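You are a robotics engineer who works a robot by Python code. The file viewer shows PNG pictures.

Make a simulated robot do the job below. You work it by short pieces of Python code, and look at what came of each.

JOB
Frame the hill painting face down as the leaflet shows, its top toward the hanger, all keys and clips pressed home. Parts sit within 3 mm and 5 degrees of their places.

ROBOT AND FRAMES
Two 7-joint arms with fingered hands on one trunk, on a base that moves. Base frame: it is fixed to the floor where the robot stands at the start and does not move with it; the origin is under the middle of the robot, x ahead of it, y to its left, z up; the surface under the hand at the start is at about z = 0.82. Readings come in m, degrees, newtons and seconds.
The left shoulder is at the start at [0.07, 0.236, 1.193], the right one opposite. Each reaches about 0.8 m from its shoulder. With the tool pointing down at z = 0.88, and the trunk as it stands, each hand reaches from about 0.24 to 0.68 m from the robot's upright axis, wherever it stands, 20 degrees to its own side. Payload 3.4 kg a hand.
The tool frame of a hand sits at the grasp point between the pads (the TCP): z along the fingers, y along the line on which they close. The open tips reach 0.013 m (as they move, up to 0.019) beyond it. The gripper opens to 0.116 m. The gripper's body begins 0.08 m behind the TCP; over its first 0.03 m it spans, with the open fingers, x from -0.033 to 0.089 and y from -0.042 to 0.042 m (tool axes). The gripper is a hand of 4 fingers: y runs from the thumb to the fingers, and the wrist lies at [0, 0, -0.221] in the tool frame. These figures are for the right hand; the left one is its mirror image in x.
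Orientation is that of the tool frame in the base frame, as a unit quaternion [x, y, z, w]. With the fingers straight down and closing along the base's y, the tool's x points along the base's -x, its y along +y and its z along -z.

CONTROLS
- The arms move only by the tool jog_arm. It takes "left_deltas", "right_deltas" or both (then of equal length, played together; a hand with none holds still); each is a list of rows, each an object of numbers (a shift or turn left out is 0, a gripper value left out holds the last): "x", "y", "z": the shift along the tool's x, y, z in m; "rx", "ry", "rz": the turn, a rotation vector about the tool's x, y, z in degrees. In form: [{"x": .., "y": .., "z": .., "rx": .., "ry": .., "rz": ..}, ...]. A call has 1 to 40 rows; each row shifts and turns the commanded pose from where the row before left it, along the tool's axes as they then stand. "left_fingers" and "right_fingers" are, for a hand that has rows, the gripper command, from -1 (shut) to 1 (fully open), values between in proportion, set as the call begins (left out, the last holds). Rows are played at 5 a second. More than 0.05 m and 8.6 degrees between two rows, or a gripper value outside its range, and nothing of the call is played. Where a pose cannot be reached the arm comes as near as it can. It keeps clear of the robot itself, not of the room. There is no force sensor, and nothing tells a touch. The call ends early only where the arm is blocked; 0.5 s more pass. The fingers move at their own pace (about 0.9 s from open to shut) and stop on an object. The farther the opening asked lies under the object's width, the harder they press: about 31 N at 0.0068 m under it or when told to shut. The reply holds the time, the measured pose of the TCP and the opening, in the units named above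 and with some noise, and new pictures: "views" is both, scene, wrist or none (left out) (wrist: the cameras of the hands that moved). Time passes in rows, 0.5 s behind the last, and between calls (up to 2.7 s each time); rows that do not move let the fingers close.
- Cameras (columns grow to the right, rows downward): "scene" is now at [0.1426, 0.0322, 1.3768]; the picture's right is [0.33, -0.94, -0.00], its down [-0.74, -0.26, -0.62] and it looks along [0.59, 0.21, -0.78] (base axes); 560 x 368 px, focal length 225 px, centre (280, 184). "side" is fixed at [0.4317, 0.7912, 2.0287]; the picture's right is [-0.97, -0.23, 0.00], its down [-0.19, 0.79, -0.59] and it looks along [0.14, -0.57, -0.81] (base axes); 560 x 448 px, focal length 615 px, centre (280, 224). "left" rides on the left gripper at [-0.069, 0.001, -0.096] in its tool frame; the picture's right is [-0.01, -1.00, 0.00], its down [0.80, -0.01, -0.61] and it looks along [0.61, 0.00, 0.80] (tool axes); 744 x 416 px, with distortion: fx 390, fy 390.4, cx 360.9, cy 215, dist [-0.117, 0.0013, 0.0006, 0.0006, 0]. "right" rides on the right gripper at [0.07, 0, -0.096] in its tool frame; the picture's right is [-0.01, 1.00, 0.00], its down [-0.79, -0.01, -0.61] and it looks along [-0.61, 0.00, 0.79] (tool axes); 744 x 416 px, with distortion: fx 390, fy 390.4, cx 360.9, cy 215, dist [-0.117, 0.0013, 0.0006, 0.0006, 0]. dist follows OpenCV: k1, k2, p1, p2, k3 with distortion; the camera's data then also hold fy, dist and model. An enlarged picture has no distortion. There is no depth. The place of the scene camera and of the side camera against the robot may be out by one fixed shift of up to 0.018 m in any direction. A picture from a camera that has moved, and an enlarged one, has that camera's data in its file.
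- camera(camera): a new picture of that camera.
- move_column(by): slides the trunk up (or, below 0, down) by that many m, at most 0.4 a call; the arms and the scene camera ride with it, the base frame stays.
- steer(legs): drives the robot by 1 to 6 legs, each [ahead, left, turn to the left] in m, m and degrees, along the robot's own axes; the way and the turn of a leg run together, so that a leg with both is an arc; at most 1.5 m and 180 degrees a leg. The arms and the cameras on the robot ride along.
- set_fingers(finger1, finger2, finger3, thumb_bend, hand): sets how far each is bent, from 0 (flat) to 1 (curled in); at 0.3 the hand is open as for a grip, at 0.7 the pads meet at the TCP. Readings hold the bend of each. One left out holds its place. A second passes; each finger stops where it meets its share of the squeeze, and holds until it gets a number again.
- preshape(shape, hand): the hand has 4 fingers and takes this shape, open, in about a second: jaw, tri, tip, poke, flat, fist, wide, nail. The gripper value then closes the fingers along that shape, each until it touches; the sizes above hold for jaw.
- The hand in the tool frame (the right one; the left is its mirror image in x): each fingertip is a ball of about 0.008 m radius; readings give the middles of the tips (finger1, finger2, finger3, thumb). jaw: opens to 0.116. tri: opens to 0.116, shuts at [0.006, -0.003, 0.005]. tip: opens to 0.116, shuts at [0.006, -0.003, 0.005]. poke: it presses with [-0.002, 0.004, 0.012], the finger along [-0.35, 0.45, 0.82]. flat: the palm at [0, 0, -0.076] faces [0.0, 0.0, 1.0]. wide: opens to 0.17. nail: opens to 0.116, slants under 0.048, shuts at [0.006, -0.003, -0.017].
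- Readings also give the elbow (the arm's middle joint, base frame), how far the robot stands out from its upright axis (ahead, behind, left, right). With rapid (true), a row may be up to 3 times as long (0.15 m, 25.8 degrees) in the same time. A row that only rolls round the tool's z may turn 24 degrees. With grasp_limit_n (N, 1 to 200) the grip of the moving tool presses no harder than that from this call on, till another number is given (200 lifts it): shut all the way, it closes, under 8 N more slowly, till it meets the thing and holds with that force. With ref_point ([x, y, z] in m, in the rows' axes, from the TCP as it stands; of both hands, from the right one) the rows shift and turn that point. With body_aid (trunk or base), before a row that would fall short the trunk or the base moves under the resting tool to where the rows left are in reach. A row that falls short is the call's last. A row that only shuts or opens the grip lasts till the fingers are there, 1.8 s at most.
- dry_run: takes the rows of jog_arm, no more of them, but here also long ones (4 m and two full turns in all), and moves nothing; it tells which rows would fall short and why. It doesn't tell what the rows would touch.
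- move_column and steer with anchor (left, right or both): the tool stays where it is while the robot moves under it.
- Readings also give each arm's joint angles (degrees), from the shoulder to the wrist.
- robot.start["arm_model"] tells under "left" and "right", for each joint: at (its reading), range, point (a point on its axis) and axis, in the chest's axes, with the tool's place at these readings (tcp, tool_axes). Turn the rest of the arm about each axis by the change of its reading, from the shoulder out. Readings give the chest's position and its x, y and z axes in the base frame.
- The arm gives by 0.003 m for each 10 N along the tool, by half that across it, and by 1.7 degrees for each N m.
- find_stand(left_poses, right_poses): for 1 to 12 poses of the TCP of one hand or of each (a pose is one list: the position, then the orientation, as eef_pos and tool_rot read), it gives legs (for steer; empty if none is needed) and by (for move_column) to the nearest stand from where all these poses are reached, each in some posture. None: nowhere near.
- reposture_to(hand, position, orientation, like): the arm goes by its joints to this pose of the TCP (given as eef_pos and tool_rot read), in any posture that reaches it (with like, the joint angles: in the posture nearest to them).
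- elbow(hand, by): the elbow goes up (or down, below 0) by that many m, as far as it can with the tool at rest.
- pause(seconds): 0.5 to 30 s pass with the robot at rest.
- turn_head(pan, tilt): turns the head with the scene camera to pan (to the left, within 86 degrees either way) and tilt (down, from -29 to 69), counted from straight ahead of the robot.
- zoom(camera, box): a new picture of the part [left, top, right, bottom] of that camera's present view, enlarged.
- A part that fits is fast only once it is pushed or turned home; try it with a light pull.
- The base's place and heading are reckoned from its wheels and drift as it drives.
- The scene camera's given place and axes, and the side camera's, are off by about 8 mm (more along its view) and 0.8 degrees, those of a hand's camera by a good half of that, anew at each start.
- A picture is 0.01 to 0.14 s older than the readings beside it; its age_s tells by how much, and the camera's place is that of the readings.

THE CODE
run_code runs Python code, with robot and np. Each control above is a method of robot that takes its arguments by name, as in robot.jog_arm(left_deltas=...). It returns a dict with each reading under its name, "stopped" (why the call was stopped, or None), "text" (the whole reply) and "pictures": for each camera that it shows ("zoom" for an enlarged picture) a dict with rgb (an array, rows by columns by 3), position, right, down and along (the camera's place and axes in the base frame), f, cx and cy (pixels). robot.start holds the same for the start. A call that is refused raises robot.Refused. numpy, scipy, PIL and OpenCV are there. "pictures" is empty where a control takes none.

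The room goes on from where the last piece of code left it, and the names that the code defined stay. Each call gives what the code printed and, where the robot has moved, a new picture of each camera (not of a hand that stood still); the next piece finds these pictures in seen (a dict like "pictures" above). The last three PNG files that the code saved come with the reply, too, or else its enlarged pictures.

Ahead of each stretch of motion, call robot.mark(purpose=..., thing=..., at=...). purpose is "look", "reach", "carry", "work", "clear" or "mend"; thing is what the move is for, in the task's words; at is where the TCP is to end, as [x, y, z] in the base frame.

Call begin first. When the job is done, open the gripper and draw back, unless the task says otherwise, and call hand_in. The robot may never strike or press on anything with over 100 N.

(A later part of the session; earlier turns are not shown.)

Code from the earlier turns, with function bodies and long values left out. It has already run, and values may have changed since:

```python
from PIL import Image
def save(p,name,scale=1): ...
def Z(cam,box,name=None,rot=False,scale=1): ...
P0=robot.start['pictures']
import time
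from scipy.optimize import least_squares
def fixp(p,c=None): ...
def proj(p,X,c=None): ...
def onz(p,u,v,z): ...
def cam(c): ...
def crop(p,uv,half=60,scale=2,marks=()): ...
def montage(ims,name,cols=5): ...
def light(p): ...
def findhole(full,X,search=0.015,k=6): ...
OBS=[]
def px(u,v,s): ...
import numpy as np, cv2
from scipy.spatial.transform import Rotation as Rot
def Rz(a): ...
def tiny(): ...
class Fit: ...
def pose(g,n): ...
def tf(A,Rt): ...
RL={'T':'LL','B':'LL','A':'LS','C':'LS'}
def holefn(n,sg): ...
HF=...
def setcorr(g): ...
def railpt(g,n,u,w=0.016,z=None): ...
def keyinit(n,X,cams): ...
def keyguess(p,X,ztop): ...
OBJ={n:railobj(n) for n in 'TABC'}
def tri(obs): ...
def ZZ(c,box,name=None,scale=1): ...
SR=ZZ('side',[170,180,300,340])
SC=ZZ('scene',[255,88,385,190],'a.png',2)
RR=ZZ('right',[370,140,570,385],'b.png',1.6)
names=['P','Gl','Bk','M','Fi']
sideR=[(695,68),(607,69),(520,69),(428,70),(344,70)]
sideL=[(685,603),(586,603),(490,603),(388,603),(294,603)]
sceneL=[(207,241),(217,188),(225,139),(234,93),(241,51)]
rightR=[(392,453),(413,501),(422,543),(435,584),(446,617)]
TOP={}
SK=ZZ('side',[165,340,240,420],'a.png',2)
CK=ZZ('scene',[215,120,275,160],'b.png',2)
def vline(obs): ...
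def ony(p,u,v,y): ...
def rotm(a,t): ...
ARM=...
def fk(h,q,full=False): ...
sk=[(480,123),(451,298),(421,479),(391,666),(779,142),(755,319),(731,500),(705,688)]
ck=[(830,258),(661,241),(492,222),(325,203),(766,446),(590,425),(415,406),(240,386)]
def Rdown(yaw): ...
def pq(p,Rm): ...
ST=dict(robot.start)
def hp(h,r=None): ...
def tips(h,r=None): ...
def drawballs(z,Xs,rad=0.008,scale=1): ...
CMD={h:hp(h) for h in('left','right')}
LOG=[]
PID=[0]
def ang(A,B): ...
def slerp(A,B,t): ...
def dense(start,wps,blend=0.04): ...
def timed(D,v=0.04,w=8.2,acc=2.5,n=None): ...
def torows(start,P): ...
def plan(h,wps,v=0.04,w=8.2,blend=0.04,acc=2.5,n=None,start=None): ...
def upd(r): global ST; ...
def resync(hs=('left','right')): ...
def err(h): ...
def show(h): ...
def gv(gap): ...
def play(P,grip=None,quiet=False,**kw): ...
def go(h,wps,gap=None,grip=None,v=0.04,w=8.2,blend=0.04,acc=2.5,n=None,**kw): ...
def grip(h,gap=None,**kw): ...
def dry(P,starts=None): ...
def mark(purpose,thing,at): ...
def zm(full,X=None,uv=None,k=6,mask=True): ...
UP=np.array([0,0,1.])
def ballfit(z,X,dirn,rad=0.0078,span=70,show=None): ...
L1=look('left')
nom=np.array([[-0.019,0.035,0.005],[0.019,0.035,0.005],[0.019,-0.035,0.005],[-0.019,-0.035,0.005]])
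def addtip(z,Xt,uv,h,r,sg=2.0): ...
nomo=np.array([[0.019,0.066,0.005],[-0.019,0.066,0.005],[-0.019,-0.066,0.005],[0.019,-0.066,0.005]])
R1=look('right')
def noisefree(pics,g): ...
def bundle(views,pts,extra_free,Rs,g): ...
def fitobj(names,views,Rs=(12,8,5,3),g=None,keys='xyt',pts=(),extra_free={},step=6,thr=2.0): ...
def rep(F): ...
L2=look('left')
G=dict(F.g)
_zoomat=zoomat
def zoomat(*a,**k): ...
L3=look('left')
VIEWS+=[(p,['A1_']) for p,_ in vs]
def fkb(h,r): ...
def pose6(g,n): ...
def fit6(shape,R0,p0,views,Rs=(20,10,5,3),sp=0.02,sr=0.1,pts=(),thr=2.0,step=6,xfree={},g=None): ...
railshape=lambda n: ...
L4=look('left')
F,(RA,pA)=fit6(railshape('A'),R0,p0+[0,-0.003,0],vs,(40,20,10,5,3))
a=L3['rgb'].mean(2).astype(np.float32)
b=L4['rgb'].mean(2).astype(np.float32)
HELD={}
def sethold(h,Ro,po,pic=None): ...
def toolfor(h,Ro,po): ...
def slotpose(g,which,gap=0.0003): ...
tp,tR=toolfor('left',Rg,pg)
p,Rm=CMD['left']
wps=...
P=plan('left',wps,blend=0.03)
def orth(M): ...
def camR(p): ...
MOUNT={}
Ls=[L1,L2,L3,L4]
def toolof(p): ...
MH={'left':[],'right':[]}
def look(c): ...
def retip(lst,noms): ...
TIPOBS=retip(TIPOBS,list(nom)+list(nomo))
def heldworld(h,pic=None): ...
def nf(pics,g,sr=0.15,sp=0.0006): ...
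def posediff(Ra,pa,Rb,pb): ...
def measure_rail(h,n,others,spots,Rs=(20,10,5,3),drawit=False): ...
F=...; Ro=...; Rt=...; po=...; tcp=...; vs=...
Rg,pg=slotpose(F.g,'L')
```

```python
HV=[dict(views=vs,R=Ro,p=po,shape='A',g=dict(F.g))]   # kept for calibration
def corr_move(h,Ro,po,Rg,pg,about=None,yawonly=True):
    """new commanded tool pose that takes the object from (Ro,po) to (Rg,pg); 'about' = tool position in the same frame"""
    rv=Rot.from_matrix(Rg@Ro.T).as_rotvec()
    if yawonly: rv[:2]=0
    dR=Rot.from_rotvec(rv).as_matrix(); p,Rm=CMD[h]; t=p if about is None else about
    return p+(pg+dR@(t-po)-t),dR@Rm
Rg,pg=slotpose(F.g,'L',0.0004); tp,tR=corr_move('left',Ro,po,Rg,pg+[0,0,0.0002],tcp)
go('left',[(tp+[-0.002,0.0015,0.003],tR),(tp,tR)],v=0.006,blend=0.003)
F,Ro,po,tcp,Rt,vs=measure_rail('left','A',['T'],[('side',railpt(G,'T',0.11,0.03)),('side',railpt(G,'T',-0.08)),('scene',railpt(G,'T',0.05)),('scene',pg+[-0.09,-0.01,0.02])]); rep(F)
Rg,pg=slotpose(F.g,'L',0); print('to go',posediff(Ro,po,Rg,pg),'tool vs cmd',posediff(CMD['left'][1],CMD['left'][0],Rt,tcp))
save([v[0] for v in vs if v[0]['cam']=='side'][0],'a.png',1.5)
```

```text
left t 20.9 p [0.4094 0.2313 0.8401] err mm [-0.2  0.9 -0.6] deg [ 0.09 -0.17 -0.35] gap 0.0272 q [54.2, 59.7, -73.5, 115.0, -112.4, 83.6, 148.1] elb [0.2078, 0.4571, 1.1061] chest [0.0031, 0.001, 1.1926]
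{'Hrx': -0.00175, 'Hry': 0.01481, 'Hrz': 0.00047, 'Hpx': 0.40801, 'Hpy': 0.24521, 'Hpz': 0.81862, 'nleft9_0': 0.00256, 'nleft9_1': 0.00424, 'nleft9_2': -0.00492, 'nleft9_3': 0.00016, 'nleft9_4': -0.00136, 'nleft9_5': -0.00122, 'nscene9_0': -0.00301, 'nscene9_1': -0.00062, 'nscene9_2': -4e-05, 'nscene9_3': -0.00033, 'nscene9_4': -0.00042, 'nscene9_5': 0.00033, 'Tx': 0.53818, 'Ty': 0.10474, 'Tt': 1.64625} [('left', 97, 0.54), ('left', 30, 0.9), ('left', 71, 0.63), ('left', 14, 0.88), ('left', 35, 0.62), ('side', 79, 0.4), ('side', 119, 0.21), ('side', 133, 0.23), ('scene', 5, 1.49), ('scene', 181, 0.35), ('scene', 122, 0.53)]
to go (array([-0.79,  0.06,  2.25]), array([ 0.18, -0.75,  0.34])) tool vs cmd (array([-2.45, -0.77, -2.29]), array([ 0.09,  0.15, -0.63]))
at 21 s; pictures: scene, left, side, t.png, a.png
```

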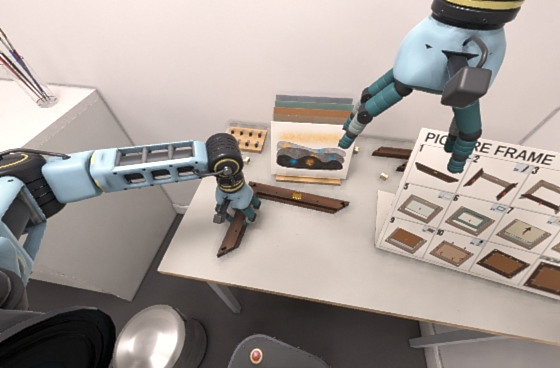

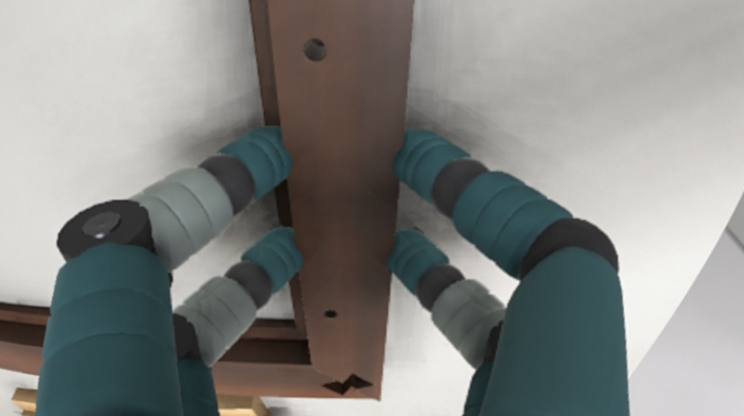

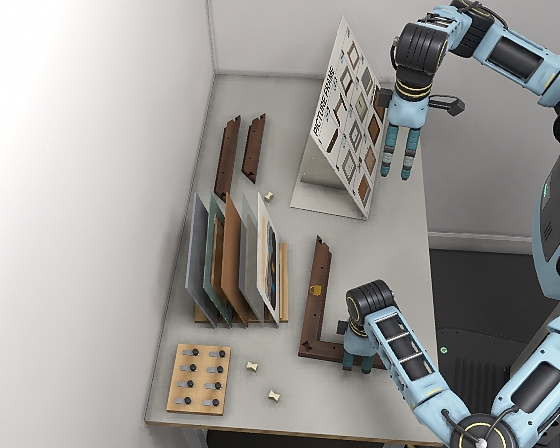

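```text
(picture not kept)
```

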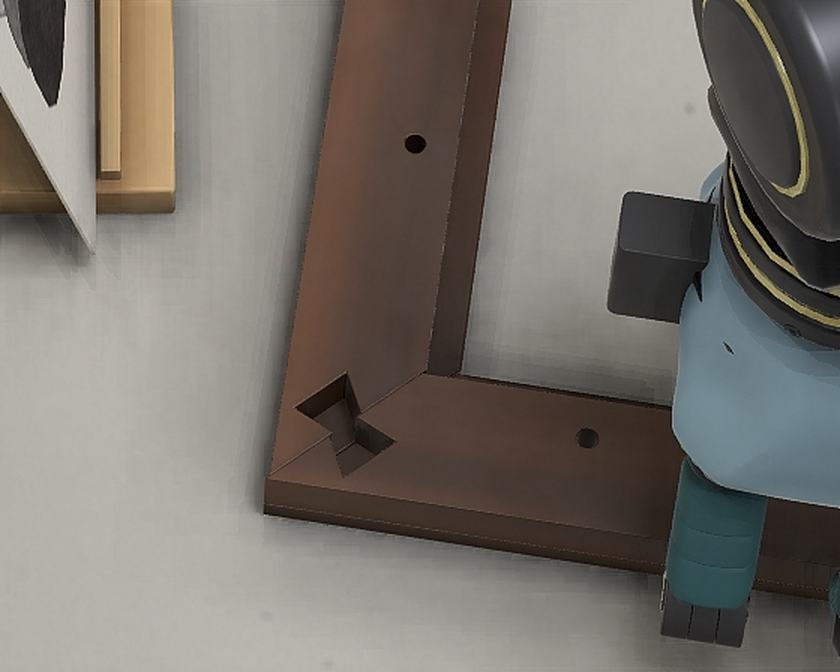

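```python
def setpose(g,n,Rm,p): g[n+'x'],g[n+'y'],g[n+'t']=p[0],p[1],np.arctan2(Rm[1,0],Rm[0,0])
Rg,pg=slotpose(G,'L',0.0003); setpose(G,'A',Rg,pg)
v2=[(p,['A','T']) for p,_ in vs]; g=dict(G); xf=nf([v[0] for v in v2],g); g['nleft9_3']=0.002; g['nleft9_4']=-0.001
F=fitobj(['A','T'],v2,(8,5,3,3),g=g,extra_free=xf); rep(F)
print(posediff(*pose(F.g,'A'),*slotpose(F.g,'L',0)))
V9=v2; g9=dict(F.g)
montage([F.draw(p,ns,0.7) for p,ns in v2[:1]+v2[3:4]+v2[-1:]],'a.png',3)
```

```text
{'Ax': 0.40821, 'Ay': 0.2462, 'At': -3.06708, 'Tx': 0.53815, 'Ty': 0.10484, 'Tt': 1.64655, 'nleft9_0': -0.00408, 'nleft9_1': 0.00026, 'nleft9_2': 0.00083, 'nleft9_3': 0.00293, 'nleft9_4': -0.00018, 'nleft9_5': 0.00062, 'nscene9_0': -0.00165, 'nscene9_1': -0.00034, 'nscene9_2': 0.00034, 'nscene9_3': -0.00022, 'nscene9_4': -0.00022, 'nscene9_5': 0.00028} [('left', 144, 0.33), ('left', 52, 1.24), ('left', 79, 0.47), ('left', 13, 0.58), ('left', 36, 0.25), ('side', 96, 0.18), ('side', 116, 0.25), ('side', 133, 0.15), ('scene', 28, 0.82), ('scene', 181, 0.31), ('scene', 118, 0.25)]
(array([-1.07, -0.87,  0.  ]), array([0.  , 0.  , 0.07]))
at 21 s; pictures: a.png
```

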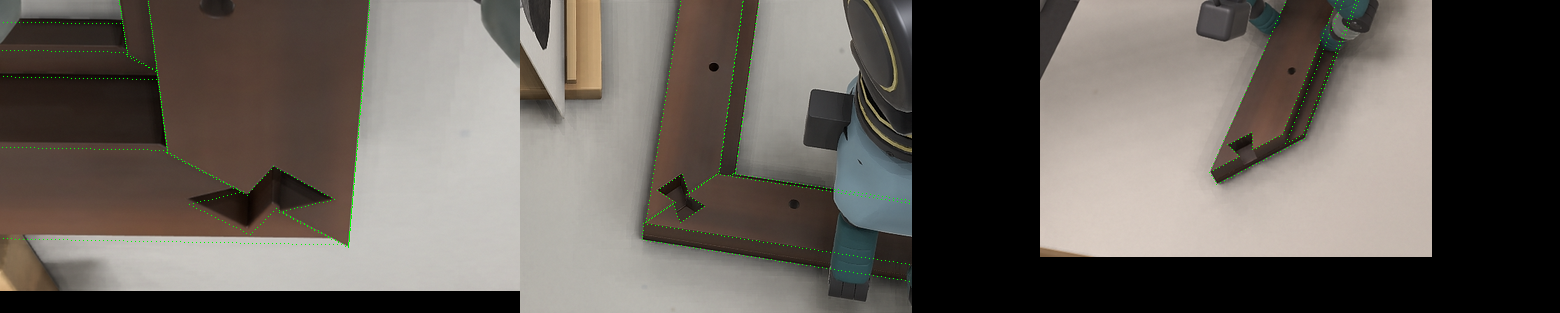

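```python
g=dict(G); xf=nf([v[0] for v in v2],g); g['nleft9_3']=0.002; g['nleft9_4']=-0.001; xf.update({'T'+a:0.002 for a in 'xyt'})
Rg,pg=slotpose(G,'L',0.0003)
F,(Ro,po)=fit6(railshape('A'),Rg,pg+[0,0,0.0006],[(p,['H','T']) for p,_ in v2],(8,5,3,3),xfree=xf,g=g); rep(F)
print(posediff(Ro,po,*slotpose(F.g,'L',0))); tiny()
```

```text
{'Hrx': 0.01062, 'Hry': 0.00096, 'Hrz': -0.00057, 'Hpx': 0.40817, 'Hpy': 0.24629, 'Hpz': 0.82094, 'nleft9_0': -0.00016, 'nleft9_1': 0.00021, 'nleft9_2': 0.00087, 'nleft9_3': 0.00308, 'nleft9_4': -0.00025, 'nleft9_5': 0.00038, 'nscene9_0': -0.00174, 'nscene9_1': -0.00038, 'nscene9_2': 0.00028, 'nscene9_3': -0.00023, 'nscene9_4': -0.00025, 'nscene9_5': 0.00027, 'Tx': 0.53815, 'Ty': 0.10482, 'Tt': 1.64653} [('left', 145, 0.3), ('left', 50, 0.64), ('left', 79, 0.39), ('left', 15, 1.79), ('left', 35, 0.25), ('side', 96, 0.14), ('side', 116, 0.25), ('side', 133, 0.17), ('scene', 27, 0.64), ('scene', 182, 0.31), ('scene', 119, 0.22)]
(array([-1.03, -0.98, -0.07]), array([-0.61, -0.05,  0.06]))
at 21 s; pictures: t.png
```

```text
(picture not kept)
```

```python
HV.append(dict(views=[(p,['H','T']) for p,_ in v2],R=Ro,p=po,shape='A',g=dict(F.g)))
p,Rm=CMD['left']; go('left',[(p+[-0.0011,-0.0009,-0.0002],Rm)])
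L5=look('left'); D5=look('side'); vs=[(zm(L5,tf(np.array([u,0.016,0.02]),(Rg,pg)),k=4),['H','T']) for u in(-0.1,-0.045,0.045)]+[(zm(D5,railpt(G,'T',0.11,0.03)),['H','T']),(zm(D5,railpt(G,'T',-0.08)),['T']),(zm(D5,pg+[-0.09,0,0.02]),['H'])]
g=dict(G); xf=nf([v[0] for v in vs],g,sp=0.0015); g[f'nleft{PID[0]}_3']=0.0025; xf.update({'T'+a:0.002 for a in 'xyt'})
F,(Ro,po)=fit6(railshape('A'),Ro,po+[-0.001,-0.0009,0],vs,(8,5,3,3),xfree=xf,g=g); rep(F); print(posediff(Ro,po,*slotpose(F.g,'L',0)))
montage([Image.fromarray(vs[0][0]['rgb']),crop(vs[3][0],proj(vs[3][0],railpt(G,'T',0.134,0.016))[0],100,2.08)],'a.png',2)
```

```text
left t 21.5 p [0.4088 0.2309 0.8405] err mm [0.3 1.4 0. ] deg [ 0.09 -0.29 -0.46] gap 0.0272 q [54.2, 59.6, -73.5, 115.1, -112.5, 83.6, 148.3] elb [0.2028, 0.4572, 1.1053] chest [0.0031, 0.001, 1.1926]
{'Hrx': 0.00249, 'Hry': -0.02295, 'Hrz': 0.01083, 'Hpx': 0.40789, 'Hpy': 0.24471, 'Hpz': 0.81902, 'nleft10_0': -0.00055, 'nleft10_1': -0.00061, 'nleft10_2': -9e-05, 'nleft10_3': 0.00375, 'nleft10_4': -0.00137, 'nleft10_5': 0.00011, 'Tx': 0.53818, 'Ty': 0.1048, 'Tt': 1.64626} [('left', 54, 0.37), ('left', 87, 0.53), ('left', 12, 2.29), ('left', 27, 0.76), ('left', 19, 1.01), ('side', 95, 0.19), ('side', 111, 0.21), ('side', 133, 0.17), ('side', 24, 0.6)]
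(array([-0.68,  0.61,  1.85]), array([-0.75,  1.26, -0.58]))
at 21 s; pictures: scene, side, t.png, a.png
```

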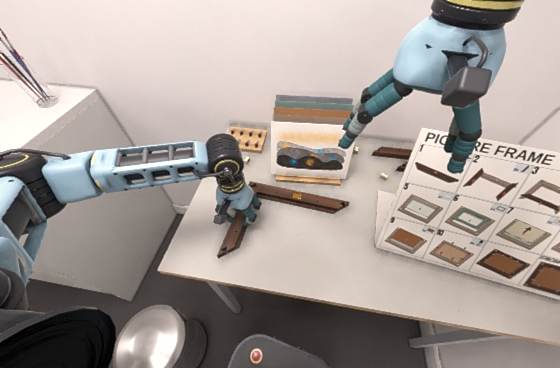

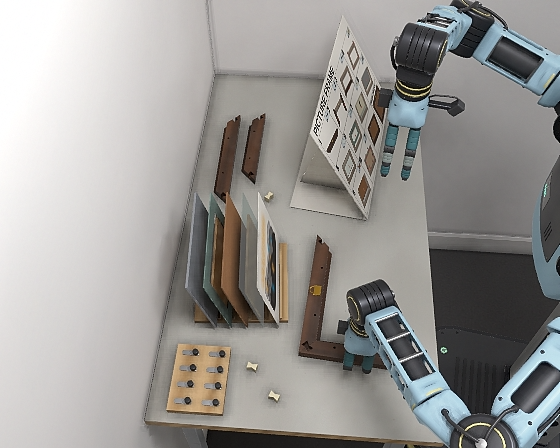

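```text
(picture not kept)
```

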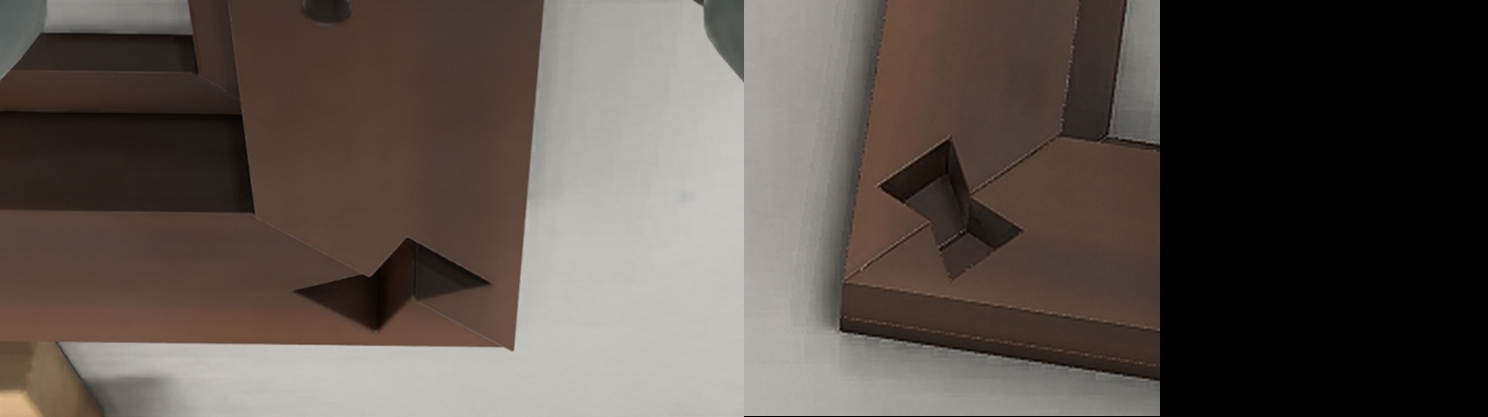

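```python
p,Rm=CMD['left']; mark('clear','left short rail',p+[0,0,0.06])
V10=vs
grip('left',0.05,quiet=True)
go('left',[(p+[0,0,0.06],Rm)],v=0.03)
L6=look('left'); D6=look('side'); S6=look('scene')
setpose(G,'A',*slotpose(G,'L',0.0003))
vs=[(zm(D6,railpt(G,'T',0.11,0.03)),['A','T']),(zm(D6,railpt(G,'T',-0.08)),['T']),(zm(D6,railpt(G,'A',0.08)),['A']),(zm(S6,railpt(G,'T',0.07)),['A','T']),(zm(S6,railpt(G,'A',0.05)),['A'])]
g=dict(G); F=fitobj(['A','T'],vs,(6,4,3),g=g,extra_free=nf([v[0] for v in vs],g)); rep(F); print(posediff(*pose(F.g,'A'),*slotpose(F.g,'L',0)))
for a in 'xyt': G['A'+a]=F.g['A'+a]
V11=vs
```

```text
left t 24.3 p [0.4055 0.2323 0.902 ] err mm [-3.   2.8  1.5] deg [-0.02 -0.29 -0.46] gap 0.05 q [59.0, 61.9, -68.6, 120.0, -105.8, 91.0, 149.4] elb [0.2045, 0.4654, 1.1251] chest [0.003, 0.0009, 1.1926]
{'Ax': 0.40742, 'Ay': 0.24534, 'At': -3.06772, 'Tx': 0.53826, 'Ty': 0.10468, 'Tt': 1.64572, 'nscene12_0': -0.00026, 'nscene12_1': 0.0001, 'nscene12_2': -0.00037, 'nscene12_3': 1e-05, 'nscene12_4': -6e-05, 'nscene12_5': 0.00011} [('side', 110, 0.14), ('side', 119, 0.15), ('side', 133, 0.22), ('side', 44, 0.15), ('scene', 47, 0.18), ('scene', 142, 0.32), ('scene', 174, 0.14)]
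(array([-0.06, -0.07,  0.  ]), array([0.  , 0.  , 0.06]))
at 24 s; pictures: scene, left, side, t.png
```

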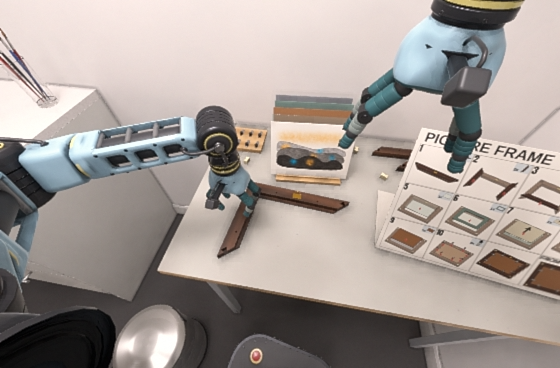

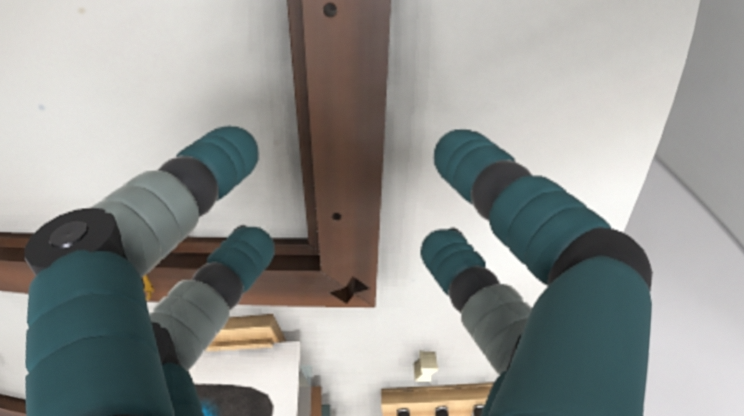

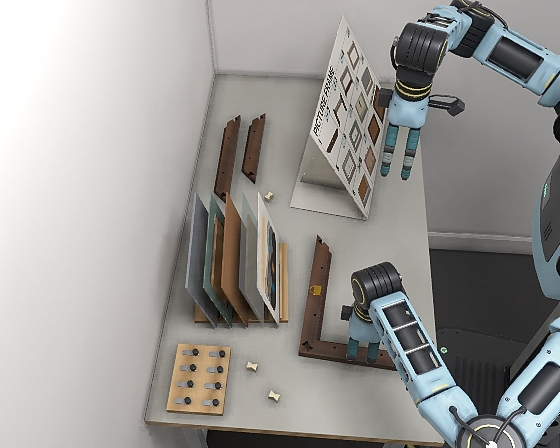

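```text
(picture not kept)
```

```python
vl=[(zm(L6,railpt(G,'A',-0.1),k=4),['A','T']),(zm(L6,railpt(G,'A',-0.03),k=4),['A']),(zm(L6,railpt(G,'A',0.04),k=4),['A']),(zm(L6,np.array([G['K2x'],G['K2y'],0.83]),k=5),['K2'])]
g=dict(G); xf=nf([v[0] for v in vl],g,sp=0.003); g[f'nleft{PID[0]}_3']=0.0025
F=Fit(g,xf,OBJ,vl); F.run([25,15,8,4,3]); rep(F); g=F.g
VIEWS+=V11+vl
PTS=[(p,holefn('A0',1 if n=='A1' else -1) if n[0]=='A' else HF[n],uv,0.5 if p['cam'] in('scene','side') else 1.0) for p,n,uv,_ in OBS]+TIPOBS
def noisefree(pics,g): return nf(pics,g,0.12,0.0005)
ef={**{n+a:0.05 for n in ['T','A','A0','A1_','B','C','K1','K2','K3','K4'] for a in 'xyt'},'zt':0.005}
for k in list(g):
    if k.startswith('nleft8') or k.startswith('nleft9'): g.pop(k)
t=time.time(); F=bundle(VIEWS,PTS,ef,[5,3],g); print(time.time()-t); g=F.g
print({k:round(g[k],4) for k in F.free if k[0]!='n'})
for k in sorted({k.split('_')[0] for k in F.free if k[0]=='n'}): print(k,np.degrees([g[f'{k}_{i}'] for i in range(3)]).round(2),(np.array([g[f'{k}_{i}'] for i in range(3,6)])*1000).round(2))
print([x[3] for x in F.res(F.x,True) if len(x)==4]); print(np.array(MH['left']).round(2)); tiny()
```

```text
{'nleft12_0': 0.00224, 'nleft12_1': -0.00164, 'nleft12_2': 0.00059, 'nleft12_3': 0.00083, 'nleft12_4': -0.00219, 'nleft12_5': 0.00052} [('left', 110, 0.61), ('left', 122, 0.62), ('left', 70, 0.34), ('left', 44, 0.08), ('left', 112, 0.47)]
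41.04816031455994
{'scene0': -0.0035, 'scene1': 0.007, 'scene2': 0.0038, 'scene3': 0.0035, 'scene4': 0.0016, 'scene5': 0.0075, 'side0': -0.0007, 'side1': -0.0019, 'side2': -0.0012, 'side3': -0.0024, 'side4': -0.0036, 'side5': 0.0159, 'left0': -0.0113, 'left1': -0.0034, 'left2': -0.0057, 'left3': 0.0052, 'left4': -0.0055, 'left5': -0.0004, 'right0': -0.0001, 'right1': -0.0022, 'right2': 0.0117, 'right3': -0.0005, 'right4': -0.0018, 'right5': -0.0032, 'Tx': 0.538, 'Ty': 0.1056, 'Tt': 1.6466, 'Ax': 0.407, 'Ay': 0.2462, 'At': -3.0675, 'A0x': 0.3703, 'A0y': 0.3112, 'A0t': 0.1647, 'A1_x': 0.412, 'A1_y': 0.342, 'A1_t': 0.1999, 'Bx': 0.8075, 'By': -0.2363, 'Bt': -1.4, 'Cx': 0.7514, 'Cy': -0.2879, 'Ct': -1.4287, 'K1x': 0.5537, 'K1y': 0.3546, 'K1t': 2.909, 'K2x': 0.6125, 'K2y': 0.3049, 'K2t': 3.0807, 'K3x': 0.7832, 'K3y': -0.0353, 'K3t': -3.1458, 'K4x': 0.6886, 'K4y': -0.133, 'K4t': 1.187, 'zt': 0.8207}
nleft0 [ 0.01  0.05 -0.08] [-0.9   0.18  0.32]
nleft1 [ 0.1  -0.01  0.01] [ 0.21  0.94 -0.33]
nleft12 [ 0.05 -0.11  0.02] [ 0.35 -1.09  0.21]
nleft5 [-0.01  0.    0.  ] [-0.3  -0.22 -0.2 ]
nleft6 [ 0.06 -0.04 -0.  ] [ 0.3   0.22 -0.12]
nright0 [ 0.02  0.02 -0.04] [ 0.32 -0.01  0.17]
nscene0 [-0.01 -0.   -0.01] [-0.01  0.02 -0.06]
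nscene12 [-0.01  0.01 -0.01] [ 0.02 -0.02  0.05]
[0.67, 0.27, 0.32, 0.4, 0.31, 0.33, 0.34, 0.23, 0.28, 0.27, 0.14, 0.06, 0.1, 0.08, 0.34, 0.26, 0.14, 0.18, 0.2, 0.2, 0.29, 0.21, 0.43, 0.13, 0.26, 0.15, 0.43, 0.53, 0.32, 0.26, 0.29, 0.26, 0.22, 0.13, 0.21, 0.17, 0.26, 0.16, 0.25, 0.17, 0.31, 0.13, 0.64, 0.66, 0.22, 0.1, 0.44]
[[-2.98 -2.01  0.89 -0.05 -0.02 -0.12]
 [-2.44  0.14  0.49 -0.14 -0.09 -0.  ]
 [-2.7  -1.27  0.59 -0.04 -0.05 -0.22]
 [ 0.62 -0.64  1.06  0.04 -0.08 -0.1 ]]
at 24 s; pictures: t.png
```

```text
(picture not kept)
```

```python
G.update({k:v for k,v in g.items()}); setcorr(G)
def jac(h,q):
    p,Rm,pts,ax=fk(h,q,True); J=np.zeros((6,7)); J[:3]=np.cross(ax,p-pts).T; J[3:]=ax.T; return p,Rm,J,pts
def iktrack(h,q,p,Rm,W=None,it=25):
    q=np.array(q,float); lo,hi=ARM[h]['rng'].T
    for _ in range(it):
        p0,R0,J,_p=jac(h,q); e=np.r_[p-p0,0.25*Rot.from_matrix(Rm@R0.T).as_rotvec()]; J=J*np.r_[1,1,1,.25,.25,.25][:,None]
        if np.linalg.norm(e)<1e-4: break
        w=np.ones(7) if W is None else W.copy()
        for _k in range(3):
            dq=np.degrees(w*(J.T@np.linalg.solve(J@np.diag(w)@J.T+1e-5*np.eye(6),e))); bad=((q+dq>hi)&(dq>0)&(q>hi-0.5))|((q+dq<lo)&(dq<0)&(q<lo+0.5))
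            if not bad.any(): break
            w[bad]=0
        q=np.clip(q+dq*min(1,12/abs(dq).max()),lo,hi)
    return q,np.linalg.norm(e)
def swivel(h,q):
    _,_,pts,_=fk(h,q,True); s,e,w=pts[1],pts[3],pts[5]; a=(w-s)/np.linalg.norm(w-s); d=np.array([0,0,-1.]); d=d-a*(d@a); d/=np.linalg.norm(d); o=np.cross(a,d)*(1 if h=='left' else -1)
    return np.degrees(np.arctan2((e-s)@o,(e-s)@d))
q=np.array(robot.start['left_joint angles']); print(swivel('left',q),swivel('right',robot.start['right_joint angles']))
for r in LOG:
    qa=np.array(r['left_joint angles']); p1,R1_=fk('left',qa); p0,R0=fk('left',q)
    qq=q
    if ang(R0,R1_)<150:
        for t in np.linspace(0,1,12)[1:]: qq,e=iktrack('left',qq,p0+(p1-p0)*t,slerp(R0,R1_,t))
    print(qa,'sw',round(swivel('left',qa),1),'minnorm',qq.round(1),round(swivel('left',qq),1)); q=qa
tiny()
```

```text
69.52085515569222 81.71185904094386
[  61.5   84.9  -75.6  125.8 -100.7   80.2  -38.7] sw 93.1 minnorm [  53.7   84.7  -67.6  125.8 -101.1   80.9  -38.8] 92.3
[  57.    79.6  -78.6  121.3 -107.1   76.   -36.7] sw 93.8 minnorm [  57.7   79.6  -79.3  121.3 -107.    75.9  -36.7] 93.9
[  56.9   80.1  -78.6  121.2 -106.7   75.4  -37.8] sw 94.1 minnorm [  56.9   80.1  -78.6  121.2 -106.7   75.4  -37.8] 94.1
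[  57.8   81.5  -77.1  122.5 -104.3   76.4  -38.5] sw 93.7 minnorm [  58.1   81.5  -77.4  122.5 -104.3   76.4  -38.5] 93.7
[  59.6   78.3  -74.9  112.1 -101.2   78.6  -44.4] sw 92.3 minnorm [  60.    78.3  -75.4  112.1 -101.1   78.5  -44.4] 92.4
[  56.7   76.4  -76.6  109.7 -104.    74.7  -44.2] sw 93.6 minnorm [  57.    76.4  -77.   109.7 -103.9   74.6  -44.2] 93.7
[  56.6   76.5  -76.6  109.7 -103.9   74.6  -44.2] sw 93.7 minnorm [  56.6   76.5  -76.6  109.7 -103.9   74.6  -44.2] 93.7
[  54.9   61.5  -72.9  117.6 -111.2   84.6  148.8] sw 81.8 minnorm [  56.6   76.5  -76.6  109.7 -103.9   74.6  -44.2] 93.7
[  54.2   59.7  -73.5  115.  -112.4   83.6  148.1] sw 81.5 minnorm [  54.3   59.7  -73.7  115.  -112.4   83.5  148.1] 81.6
[  54.2   59.6  -73.5  115.1 -112.5   83.6  148.3] sw 81.4 minnorm [  54.2   59.6  -73.5  115.1 -112.5   83.6  148.3] 81.4
[  54.1   59.7  -73.5  115.1 -112.6   83.5  148.2] sw 81.5 minnorm [  54.1   59.7  -73.5  115.1 -112.6   83.5  148.2] 81.5
[  59.    61.9  -68.6  120.  -105.8   91.   149.4] sw 80.0 minnorm [  59.5   62.   -69.1  120.  -105.7   90.8  149.5] 80.2
at 24 s; pictures: t.png
```

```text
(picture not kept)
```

```python
for i,n in enumerate(names):
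    a,ea=tri([(SR,px(*sideL[i],2)),(SC,px(*sceneL[i],2))]); b,eb=tri([(SR,px(*sideR[i],2)),(RR,px(*rightR[i],1.6))]); TOP[n]=(a,b); print(n,a,b,np.linalg.norm(a-b))
PBL,_=tri([(SR,px(806,823,2)),(SC,px(207,621,2))]); print(PBL,np.linalg.norm(TOP['P'][0]-PBL))
CL=[tri([(SK,px(*a,2)),(CK,px(*b,2))])[0] for a,b in zip(sk,ck)]; print(np.array(CL))
LTL=tri([(P0['scene'],(421,128)),(P0['right'],(270,330)),(P0['side'],(310,134))])[0]; LBL=tri([(P0['scene'],(375,246)),(P0['right'],(288,48)),(P0['side'],(366,219))])[0]; LTR=onz(P0['side'],343,15,LTL[2]); print(LTL,LBL,LTR,onz(P0['side'],290,207,0.821))
WB=[onz(P0['side'],*q,0.8207) for q in[(146,421),(215,75)]]; TF=[onz(P0['left'],310,258,0.8207),onz(P0['scene'],559,340,0.8207)]; print(WB,TF,onz(P0['side'],480,252,0),onz(P0['side'],400,80,0.8207))
def unit(v): v=np.array(v,float); return v/np.linalg.norm(v)
def boxd(X,c,Rm,hs): q=np.abs((X-c)@Rm)-hs; return np.linalg.norm(np.maximum(q,0),axis=1)+np.minimum(q.max(1),0)
def framebox(a,b,c,th):  # rectangle with corner a, edges to b and c
    e1=unit(b-a); e2=(c-a)-e1*((c-a)@e1); l2=np.linalg.norm(e2); e2/=l2; return ((a+b)/2+e2*l2/2,np.stack([e1,e2,np.cross(e1,e2)],1),np.array([np.linalg.norm(b-a)/2,l2/2,th/2]))
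OBST={'leaf':framebox(LTL,LTR,LBL,0.006),'leafback':framebox(LTL+[0,-0.01,-0.06],LTR+[0,0,-0.06],np.array([0.62,LTL[1]-0.01,0.82]),0.02)}
lean=PBL-TOP['P'][0]
for n in names: OBST['s'+n]=framebox(TOP[n][0],TOP[n][1],TOP[n][0]+lean,0.003)
nb=unit(np.cross(WB[1]-WB[0],UP)); nb*=-np.sign(nb[0]); nr=np.array([nb[1],-nb[0],0]); nr*=np.sign(nr[1]); print(nb,nr)
def envd(X,skip=()):
    D={k:boxd(X,*b) for k,b in OBST.items() if k not in skip}; D['wall']=(X-WB[0])@nb; D['wallR']=(X-WB[1])@nr
    D['table']=boxd(X,(WB[0]+TF[0])/2-nr*0.5-[0,0,0.015],np.stack([-nb,nr,UP],1),np.array([0.285,0.5,0.015])); return D
def spheres(h,q,gap=0.03):
    p,Rm,pts,ax=fk(h,q,True); s,e,w=pts[1],pts[3],pts[5]; sx=1 if h=='right' else -1; S=[]
    for t in(0.3,0.55,0.8,1): S.append([*(s+(e-s)*t),0.055])
    for t in(0.2,0.4,0.6,0.8): S.append([*(e+(w-e)*t),0.047])
    for t in(-0.025,0.025): S.append([*(w+ax[5]*t),0.042])
    for x in[(0,0,-0.17,0.04),(0,0,-0.115,0.045),(sx*0.078,0,-0.12,0.022),(-sx*0.04,0,-0.11,0.018)]+[(a*0.019,b*y,z,r) for a in(-1,1) for b in(-1,1) for y,z,r in[(0.047+gap*0.17,-0.035,0.012),(0.008+gap/2,0.005,0.008)]]:
        S.append([*(p+Rm@np.array(x[:3])),x[3]])
    return np.array(S)
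def selfd(S):
    X=S[4:,:3]; return (np.minimum(np.minimum(boxd(X,np.array([0.0,0,-0.09]),np.eye(3),np.array([0.075,0.07,0.15]))-0.04,boxd(X,np.array([-0.15,0,-0.3]),np.eye(3),np.array([0.08,0.11,0.8]))),boxd(X,np.array([0.065,0,0.0]),np.eye(3),np.array([0.0,0.25,0.0]))-0.055)-S[4:,3]).min()
def chestof(bx,by,hd,col): Rm=Rz(np.radians(hd)); return np.array([bx,by,1.193+col])+Rm@[0.0075+0.0025,0,0],Rm
def curchest(): return np.array(ST['chest position'])+np.array(ST['chest axes']).T@[0.0025,0,-0.001],orth(np.array(ST['chest axes']).T)
def sim(h,P,q=None,ch=None,skip=(),gap=0.03,stride=1):
    c,C=ch or curchest(); q=np.array(ST[h+'_joint angles'] if q is None else q,float); out=dict(e=0,self=9,lim=999); Q=[]
    for p,Rm in P[::-1][::stride][::-1]:
        q,e=iktrack(h,q,C.T@(p-c),C.T@Rm); S=spheres(h,q,gap); out['e']=max(out['e'],e); out['self']=min(out['self'],selfd(S)); Q.append(q)
        out['lim']=min(out['lim'],(q-ARM[h]['rng'][:,0]).min(),(ARM[h]['rng'][:,1]-q).min())
        X=S[:,:3]@C.T+c
        for k,d in envd(X,skip).items():
            d=d-S[:,3]
            if k=='table': d=np.delete(d,[15,17,19,21])
            out[k]=min(out.get(k,9),d.min())
    out['Q']=np.array(Q); return out
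def srep(o): return {k:round(float(v),3) for k,v in o.items() if k!='Q' and (k in('e','lim') or v<0.08)},o['Q'][-1].round(0).tolist()
yT=np.degrees(G['Tt'])-90; zg=G['zt']+0.0203
gC=railpt(G,'C',0,0.016,0.0203); gB=railpt(G,'B',0,0.016,0.0203); sR=tf(np.array([0,0.016,0.0203]),slotpose(G,'R')); sN=tf(np.array([0,0.016,0.0203]),slotpose(G,'N'))
def corner(g,w):
    u={'FL':(1,0),'FR':(-1,0),'NL':(1,1),'NR':(-1,1)}[w]; d=G['s']/2**.5; return tf(np.array([u[0]*(0.15-d),0.24-d if u[1] else d,G['H']]),pose(g,'T'))
print(gC,gB,sR,sN,[corner(G,w) for w in('FL','FR','NL','NR')]); tiny()
```

```text
P [0.62   0.2165 1.0008] [ 0.6764 -0.0099  1.0004] 0.2333723028539761
Gl [0.6526 0.2245 1.0009] [0.708  0.0001 1.002 ] 0.2310929808519269
Bk [0.6841 0.2325 1.0014] [0.7408 0.0064 1.0007] 0.23316183828767492
M [0.7178 0.2406 1.0007] [0.7748 0.0146 1.0003] 0.23301997612063458
Fi [0.7486 0.2484 1.001 ] [0.8057 0.022  0.9996] 0.23348382886558394
[0.5802 0.2062 0.8331] 0.17269745764600608
[[0.7319 0.306  0.8486]
 [0.7263 0.3394 0.8483]
 [0.7206 0.373  0.8485]
 [0.7148 0.4065 0.8488]
 [0.6777 0.2968 0.8485]
 [0.6721 0.3303 0.8485]
 [0.6663 0.3637 0.8485]
 [0.6606 0.3973 0.8487]]
[ 0.5928 -0.1213  1.0841] [ 0.444  -0.1257  0.8251] [ 0.5988 -0.5423  1.0841] [ 0.6326 -0.1215  0.821 ]
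[array([0.7857, 0.4579, 0.8207]), array([ 0.9562, -0.5435,  0.8207])] [array([0.2208, 0.3638, 0.8207]), array([ 0.3634, -0.4923,  0.8207])] [-0.0082 -0.6991  0.    ] [ 0.4287 -0.6493  0.8207]
[-0.9858 -0.1679  0.    ] [-0.1679  0.9858  0.    ]
[ 0.7673 -0.2856  0.841 ] [ 0.8233 -0.2336  0.841 ] [ 0.4283 -0.0374  0.841 ] [0.314  0.0886 0.841 ] [array([0.512 , 0.2381, 0.8402]), array([ 0.5323, -0.0293,  0.8402]), array([0.3044, 0.2223, 0.8402]), array([ 0.3247, -0.0451,  0.8402])]
at 24 s; pictures: t.png
```

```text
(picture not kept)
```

```python
def coarse(start,wps,st=0.05,sa=20):
    out=[]; a=start
    for w in wps:
        n=int(max(np.linalg.norm(w[0]-a[0])/st,ang(a[1],w[1])/sa))+1; out+=[(a[0]+(w[0]-a[0])*t,slerp(a[1],w[1],t)) for t in np.linspace(0,1,n+1)[1:]]; a=w
    return out
def at(p,z): return np.array([p[0],p[1],z])
yC=np.degrees(G['Ct']); yB=np.degrees(G['Bt'])
def evalstand(bx,by,hd,col,verbose=False):
    ch=chestof(bx,by,hd,col); q=np.array(ST['right_joint angles']); p,Rm=fk('right',q); s=(ch[0]+ch[1]@p,ch[1]@Rm)
    via=np.array([0.66,-0.04,1.07])
    segs={'toC':[(at(gC,1.16),Rdown(yC)),(gC,Rdown(yC))],
     'Cplace':[(at(gC,1.0),Rdown(yC)),(np.array([0.76,-0.12,1.06]),Rdown(-20)),(via,Rdown(yT)),(np.array([0.45,-0.03,1.06]),Rdown(yT)),(sR,Rdown(yT))],
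     'toB':[(np.array([0.45,-0.03,1.06]),Rdown(yT)),(via,Rdown(yT-30)),(at(gB,1.0),Rdown(yB)),(gB,Rdown(yB))],
     'Bplace':[(at(gB,1.05),Rdown(yB)),(np.array([0.70,0.07,1.06]),Rdown(yB)),(np.array([0.5,0.09,1.06]),Rdown(yB)),(at(sN,0.9),Rdown(yT-90)),(sN,Rdown(yT-90))]}
    res={}
    for k,w in segs.items():
        P=coarse(s,w); o=sim('right',P,q,ch,gap=0.04); q=o['Q'][-1]; s=P[-1]; res[k]=o
        if verbose: print(k,srep(o))
    return dict(e=max(o['e'] for o in res.values()),self=min(o['self'] for o in res.values()),leaf=min(o['leaf'] for o in res.values()),wall=min(o['wallR'] for o in res.values()),lim=min(o['lim'] for o in res.values()))
t=time.time(); RES=[]
for hd in(10,25,40):
  for bx in(0.16,0.21,0.26):
    for by in(-0.05,-0.13,-0.21):
      for col in(0.08,0.16):
        r=evalstand(bx,by,hd,col); RES.append(((bx,by,hd,col),r))
        if r['e']<0.002: print((bx,by,hd,col),{k:round(float(v),3) for k,v in r.items()})
print(time.time()-t); tiny()
```

```text
(0.21, -0.05, 10, 0.08) {'e': 0.0, 'self': -0.043, 'leaf': 0.011, 'wall': 0.097, 'lim': 0.425}
(0.21, -0.05, 10, 0.16) {'e': 0.0, 'self': -0.041, 'leaf': 0.022, 'wall': 0.096, 'lim': 1.538}
(0.26, -0.05, 10, 0.08) {'e': 0.0, 'self': -0.056, 'leaf': 0.0, 'wall': 0.068, 'lim': 0.0}
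(0.26, -0.05, 10, 0.16) {'e': 0.0, 'self': -0.06, 'leaf': 0.022, 'wall': 0.068, 'lim': 1.586}
(0.16, -0.05, 25, 0.08) {'e': 0.0, 'self': 0.009, 'leaf': 0.015, 'wall': 0.12, 'lim': 0.0}
(0.16, -0.05, 25, 0.16) {'e': 0.0, 'self': 0.008, 'leaf': 0.022, 'wall': 0.12, 'lim': 0.618}
(0.16, -0.13, 25, 0.08) {'e': 0.0, 'self': 0.053, 'leaf': 0.012, 'wall': 0.069, 'lim': 0.153}
(0.16, -0.13, 25, 0.16) {'e': 0.0, 'self': 0.053, 'leaf': 0.022, 'wall': 0.069, 'lim': 0.978}
(0.21, -0.13, 25, 0.08) {'e': 0.0, 'self': 0.026, 'leaf': 0.0, 'wall': 0.039, 'lim': 0.319}
(0.21, -0.13, 25, 0.16) {'e': 0.0, 'self': 0.027, 'leaf': 0.022, 'wall': 0.039, 'lim': 1.228}
(0.26, -0.13, 25, 0.08) {'e': 0.0, 'self': -0.019, 'leaf': -0.007, 'wall': 0.015, 'lim': 0.0}
(0.26, -0.13, 25, 0.16) {'e': 0.0, 'self': -0.01, 'leaf': 0.016, 'wall': 0.015, 'lim': 0.0}
(0.16, -0.13, 40, 0.08) {'e': 0.0, 'self': 0.062, 'leaf': 0.008, 'wall': 0.075, 'lim': 0.0}
(0.16, -0.13, 40, 0.16) {'e': 0.0, 'self': 0.067, 'leaf': 0.022, 'wall': 0.076, 'lim': 0.585}
(0.16, -0.21, 40, 0.08) {'e': 0.0, 'self': 0.113, 'leaf': 0.008, 'wall': 0.028, 'lim': 0.022}
(0.16, -0.21, 40, 0.16) {'e': 0.0, 'self': 0.112, 'leaf': 0.022, 'wall': 0.028, 'lim': 0.891}
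(0.21, -0.13, 40, 0.08) {'e': 0.0, 'self': 0.025, 'leaf': -0.008, 'wall': 0.052, 'lim': 0.0}
(0.21, -0.13, 40, 0.16) {'e': 0.0, 'self': 0.032, 'leaf': 0.018, 'wall': 0.053, 'lim': 0.713}
(0.21, -0.21, 40, 0.08) {'e': 0.0, 'self': 0.075, 'leaf': -0.001, 'wall': 0.002, 'lim': 0.222}
(0.21, -0.21, 40, 0.16) {'e': 0.0, 'self': 0.082, 'leaf': 0.022, 'wall': 0.002, 'lim': 1.032}
(0.26, -0.13, 40, 0.16) {'e': 0.0, 'self': -0.005, 'leaf': 0.006, 'wall': 0.035, 'lim': 0.855}
(0.26, -0.21, 40, 0.08) {'e': 0.0, 'self': 0.038, 'leaf': -0.01, 'wall': -0.019, 'lim': 0.0}
32.33342361450195
at 24 s; pictures: t.png
```

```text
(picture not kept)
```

```python
print(evalstand(0.165,-0.11,27,0.14,True))
def leg(bx,by,hd):
    x,y,h0=ST['robot x, y, heading']; d=Rz(-np.radians(h0))[:2,:2]@np.array([bx-x,by-y]); th=np.radians(hd-h0)
    k=1 if abs(th)<1e-6 else (th/2)/np.sin(th/2); a=Rz(-th/2)[:2,:2]@d*k; return [round(float(a[0]),4),round(float(a[1]),4),round(float(hd-h0),2)]
print(leg(0.165,-0.11,27))
mark('reach','second short rail',gC)
r=upd(robot.move_column(by=0.14)); print(ST['chest position'],ST['left_eef_pos'])
r=upd(robot.steer(legs=[leg(0.165,-0.11,27)])); print(r['text']); resync()
```

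```text
toC ({'e': 0.0, 'lim': 0.657, 'leaf': 0.05, 'leafback': 0.074, 'wall': 0.077, 'wallR': 0.077, 'table': 0.043}, [55.0, 60.0, -92.0, 70.0, 83.0, -55.0, 32.0])
Cplace ({'e': 0.0, 'self': 0.062, 'lim': 10.931, 'leaf': 0.024, 'leafback': 0.066, 'sP': 0.056, 'sGl': 0.062, 'sBk': 0.072, 'wall': 0.06, 'table': 0.043}, [56.0, 27.0, -111.0, 110.0, 46.0, -71.0, 30.0])
toB ({'e': 0.0, 'self': 0.062, 'lim': 10.932, 'leaf': 0.022, 'leafback': 0.066, 'sP': 0.053, 'sGl': 0.058, 'sBk': 0.078, 'wall': 0.013, 'table': 0.043}, [57.0, 41.0, -86.0, 45.0, 85.0, -60.0, 21.0])
Bplace ({'e': 0.0, 'self': 0.037, 'lim': 15.132, 'leaf': 0.066, 'sP': 0.046, 'sGl': 0.042, 'sBk': 0.046, 'sM': 0.046, 'sFi': 0.062, 'wall': 0.013, 'table': 0.043}, [52.0, -8.0, -112.0, 85.0, 53.0, -74.0, 129.0])
{'e': np.float64(8.450006865949863e-05), 'self': np.float64(0.03652841209808356), 'leaf': np.float64(0.02159366034920353), 'wall': np.float64(0.07661220151669043), 'lim': np.float64(0.6573944118008086)}
[0.1404, -0.1485, 27.0]
[0.0039, 0.001, 1.334] [0.4058, 0.2313, 1.0414]
time_s: 29.3
left_eef_pos: [0.4299, 0.2765, 1.0414]
left_tool_rot: [0.964, 0.265, 0.003, 0.001]
left_finger_gap: 0.05
left_shape: jaw
left_bend: [0.53, 0.53, 0.53, 0.52]
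left_fingertips: [[-0.0188, 0.0329, 0.0046], [0.0194, 0.0334, 0.0052], [0.0198, -0.0324, 0.0049], [-0.0194, -0.0334, 0.0035]]
left_joint angles: [60.7, 62.2, -70.5, 120.1, -105.2, 90.3, 149.7]
left_elbow: [0.1477, 0.3965, 1.267]
right_eef_pos: [0.5532, 0.0318, 1.3146]
right_tool_rot: [-0.229, 0.973, -0.001, -0.001]
right_finger_gap: 0.1157
right_shape: jaw
right_bend: [0.3, 0.3, 0.3, 0.3]
right_fingertips: [[0.0186, 0.0663, 0.0044], [-0.0187, 0.0667, 0.005], [-0.0199, -0.0659, 0.0048], [0.0198, -0.0665, 0.0058]]
right_joint angles: [102.6, 20.3, -67.8, 93.8, 104.9, -115.2, -10.9]
right_elbow: [0.5987, -0.2377, 1.4005]
trunk travel left (down, up): [-0.84, 0.1]
robot x, y, heading: [0.1733, -0.1115, 26.7]
stands out: [0.454, 0.263, 0.536, 0.374]
chest position: [0.1723, -0.1103, 1.3332]
chest axes: [[0.8946, 0.4469, -0.002], [-0.4469, 0.8946, -0.0011], [0.0013, 0.0019, 1.0]]
head pan, tilt: [19.3, 51.2]
at 29 s; pictures: scene, right, left, side
```

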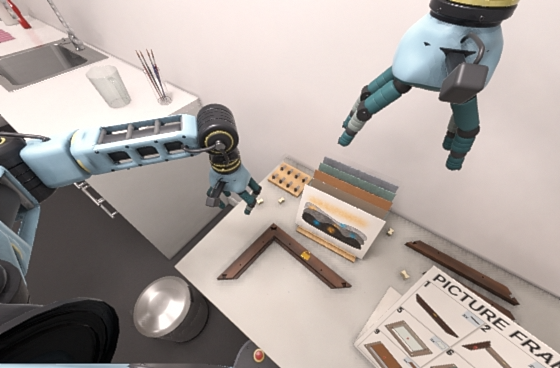

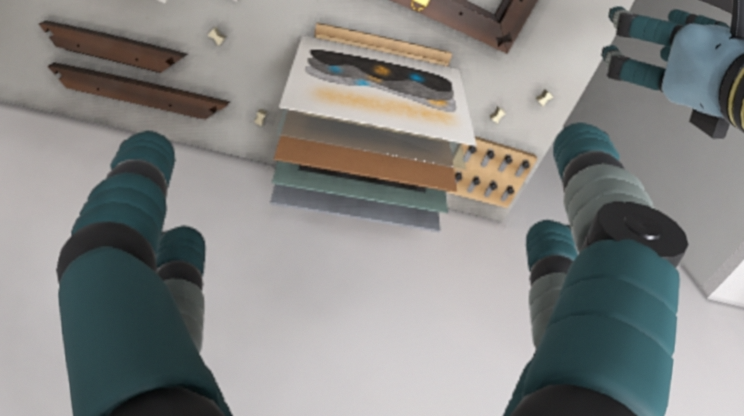

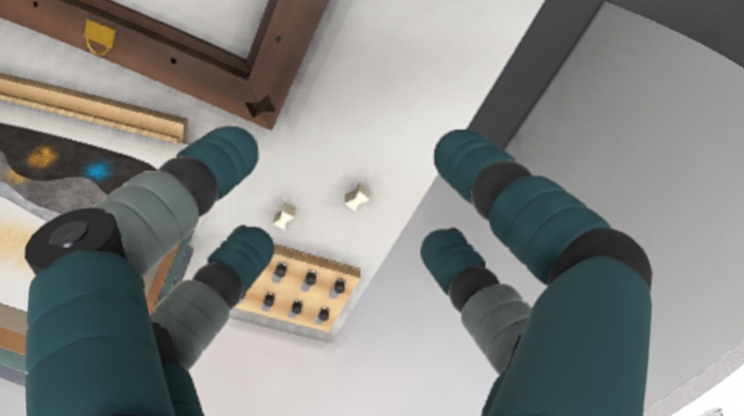

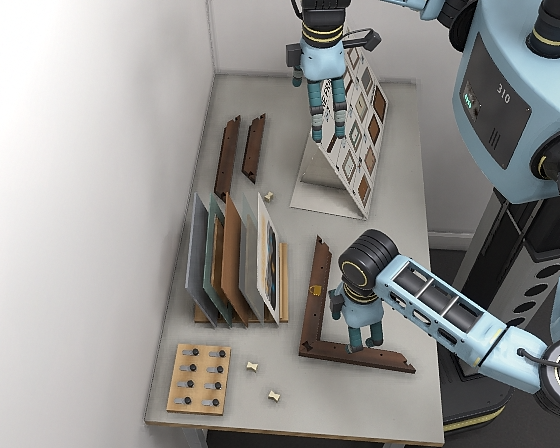

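```python
lib=r'''
DR=[np.eye(3),np.zeros(3)]; RAW=dict(ST)
def applyDR():
    global ST
    ST=dict(RAW); Rd,td=DR
    for h in('left','right'):
        ST[h+'_eef_pos']=list(Rd@RAW[h+'_eef_pos']+td); ST[h+'_tool_rot']=list((Rot.from_matrix(Rd)*Rot.from_quat(RAW[h+'_tool_rot'])).as_quat()); ST[h+'_elbow']=(Rd@RAW[h+'_elbow']+td).round(3)
    ST['chest position']=(Rd@RAW['chest position']+td).round(4); ST['chest axes']=np.array(RAW['chest axes'])@Rd.T
    x,y,hd=RAW['robot x, y, heading']; b=Rd@[x,y,0]+td; ST['robot x, y, heading']=[b[0],b[1],hd+np.degrees(np.arctan2(Rd[1,0],Rd[0,0]))]
def upd(r):
    RAW.update({k:v for k,v in r.items() if k!='pictures'}); applyDR(); PID[0]+=1; LOG.append({k:v for k,v in ST.items() if k not in('pictures','text','arm_model')})
    if r.get('stopped'): print('STOPPED:',r['stopped'],'|',r['text'][:400])
    return r
def drp(p):
    if p['cam']!='side':
        p['position']=DR[0]@p['position']+DR[1]
        for a in('right','down','along'): p[a]=DR[0]@p[a]
    return p
def cam(c):
    p=robot.camera(camera=c)['pictures'][c]; p['cam']=c; return drp(p)
def zoomat(*a,**k):
    z=drp(_zoomat(*a,**k)); tiny(); return z
def ZZ(c,box,name=None,scale=1):
    p=Z(c,box,name,scale=scale); p['cam']=c; p['pid']=None if c=='side' else f'{c}{PID[0]}'; return drp(p)
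def mark(purpose,thing,at): robot.mark(purpose=purpose,thing=thing,at=[round(float(a),4) for a in DR[0].T@(np.array(at)-DR[1])])
def holeobs(full,ns,search=0.02,k=6):
    out=[]
    for n in ns:
        X=HF[n](G); u,v=proj(full,X)[0]; H,W=full['rgb'].shape[:2]
        if not(8<u<W-8 and 8<v<H-8): continue
        z,b=findhole(full,X,search,k); z['pid']=full['pid']; z['tcp']=full.get('tcp',z['position'])
        if b is not None and b[2]>0.6 and np.isfinite(b[0]).all(): out.append((light(z),n,b[0],b[2]))
    return out
def drift(obs,apply=True):
    def f(x): return np.concatenate([(Rz(x[2])@onz(p,*uv,HF[n](G)[2])+[x[0],x[1],0]-HF[n](G))[:2]*1000 for p,n,uv,_ in obs])
    o=least_squares(f,[0,0,0],loss='soft_l1',x_scale=0.01); x=o.x; print('drift',x[:2]*1000,np.degrees(x[2]),[(p['cam'][:2],n,*e) for (p,n,_,_),e in zip(obs,o.fun.reshape(-1,2).round(1).tolist())])
    if apply:
        Rd=Rz(x[2]); td=np.array([x[0],x[1],0]); DR[0],DR[1]=Rd@DR[0],Rd@DR[1]+td; applyDR()
        for h in CMD: CMD[h]=(Rd@CMD[h][0]+td,Rd@CMD[h][1])
'''
open('lib3.py','w').write(lib); exec(lib)
S7=look('scene'); L7=look('left'); R7=look('right')
ob=holeobs(S7,['T1','T2','A1','A2','B1','B2'])+holeobs(L7,['T1','A2'])+holeobs(R7,['B1','B2','C1','C2'])
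drift(ob); print(ST['robot x, y, heading'])
```

```text
drift [-0.042  -8.9971] 0.7935549549167376 [('sc', 'T1', 1.1, 0.2), ('sc', 'T2', 1.7, -0.0), ('sc', 'A1', 0.4, -0.8), ('sc', 'A2', 0.5, -0.2), ('sc', 'B1', 3.6, 2.1), ('sc', 'B2', 2.9, 2.1), ('le', 'T1', -3.7, -4.8), ('ri', 'B1', -1.7, 0.1), ('ri', 'B2', -2.1, -0.1), ('ri', 'C1', -1.4, 0.1), ('ri', 'C2', -1.6, -0.3)]
[np.float64(0.17478562406429), np.float64(-0.11808623880563038), np.float64(27.493554954916736)]
at 29 s; pictures: t.png
```

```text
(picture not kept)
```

```python
def bw(o): return srep(o)
resync(); gC=railpt(G,'C',0,0.015,0.0203)
wps=[(np.array([0.74,-0.25,1.17]),Rdown(yC+15),0.12),(at(gC,0.98),Rdown(yC)),(at(gC,0.885),Rdown(yC))]
P=plan('right',wps,v=0.045); print(len(P),srep(sim('right',P,gap=0.05)),dry({'right':P}))
```

```text
20 ({'e': 0.0, 'lim': 0.041, 'leaf': 0.074, 'leafback': 0.077, 'wall': 0.076, 'wallR': 0.071}, [59.0, 65.0, -90.0, 80.0, 81.0, -60.0, 37.0]) every row is in reach
at 29 s; pictures: scene, side
```

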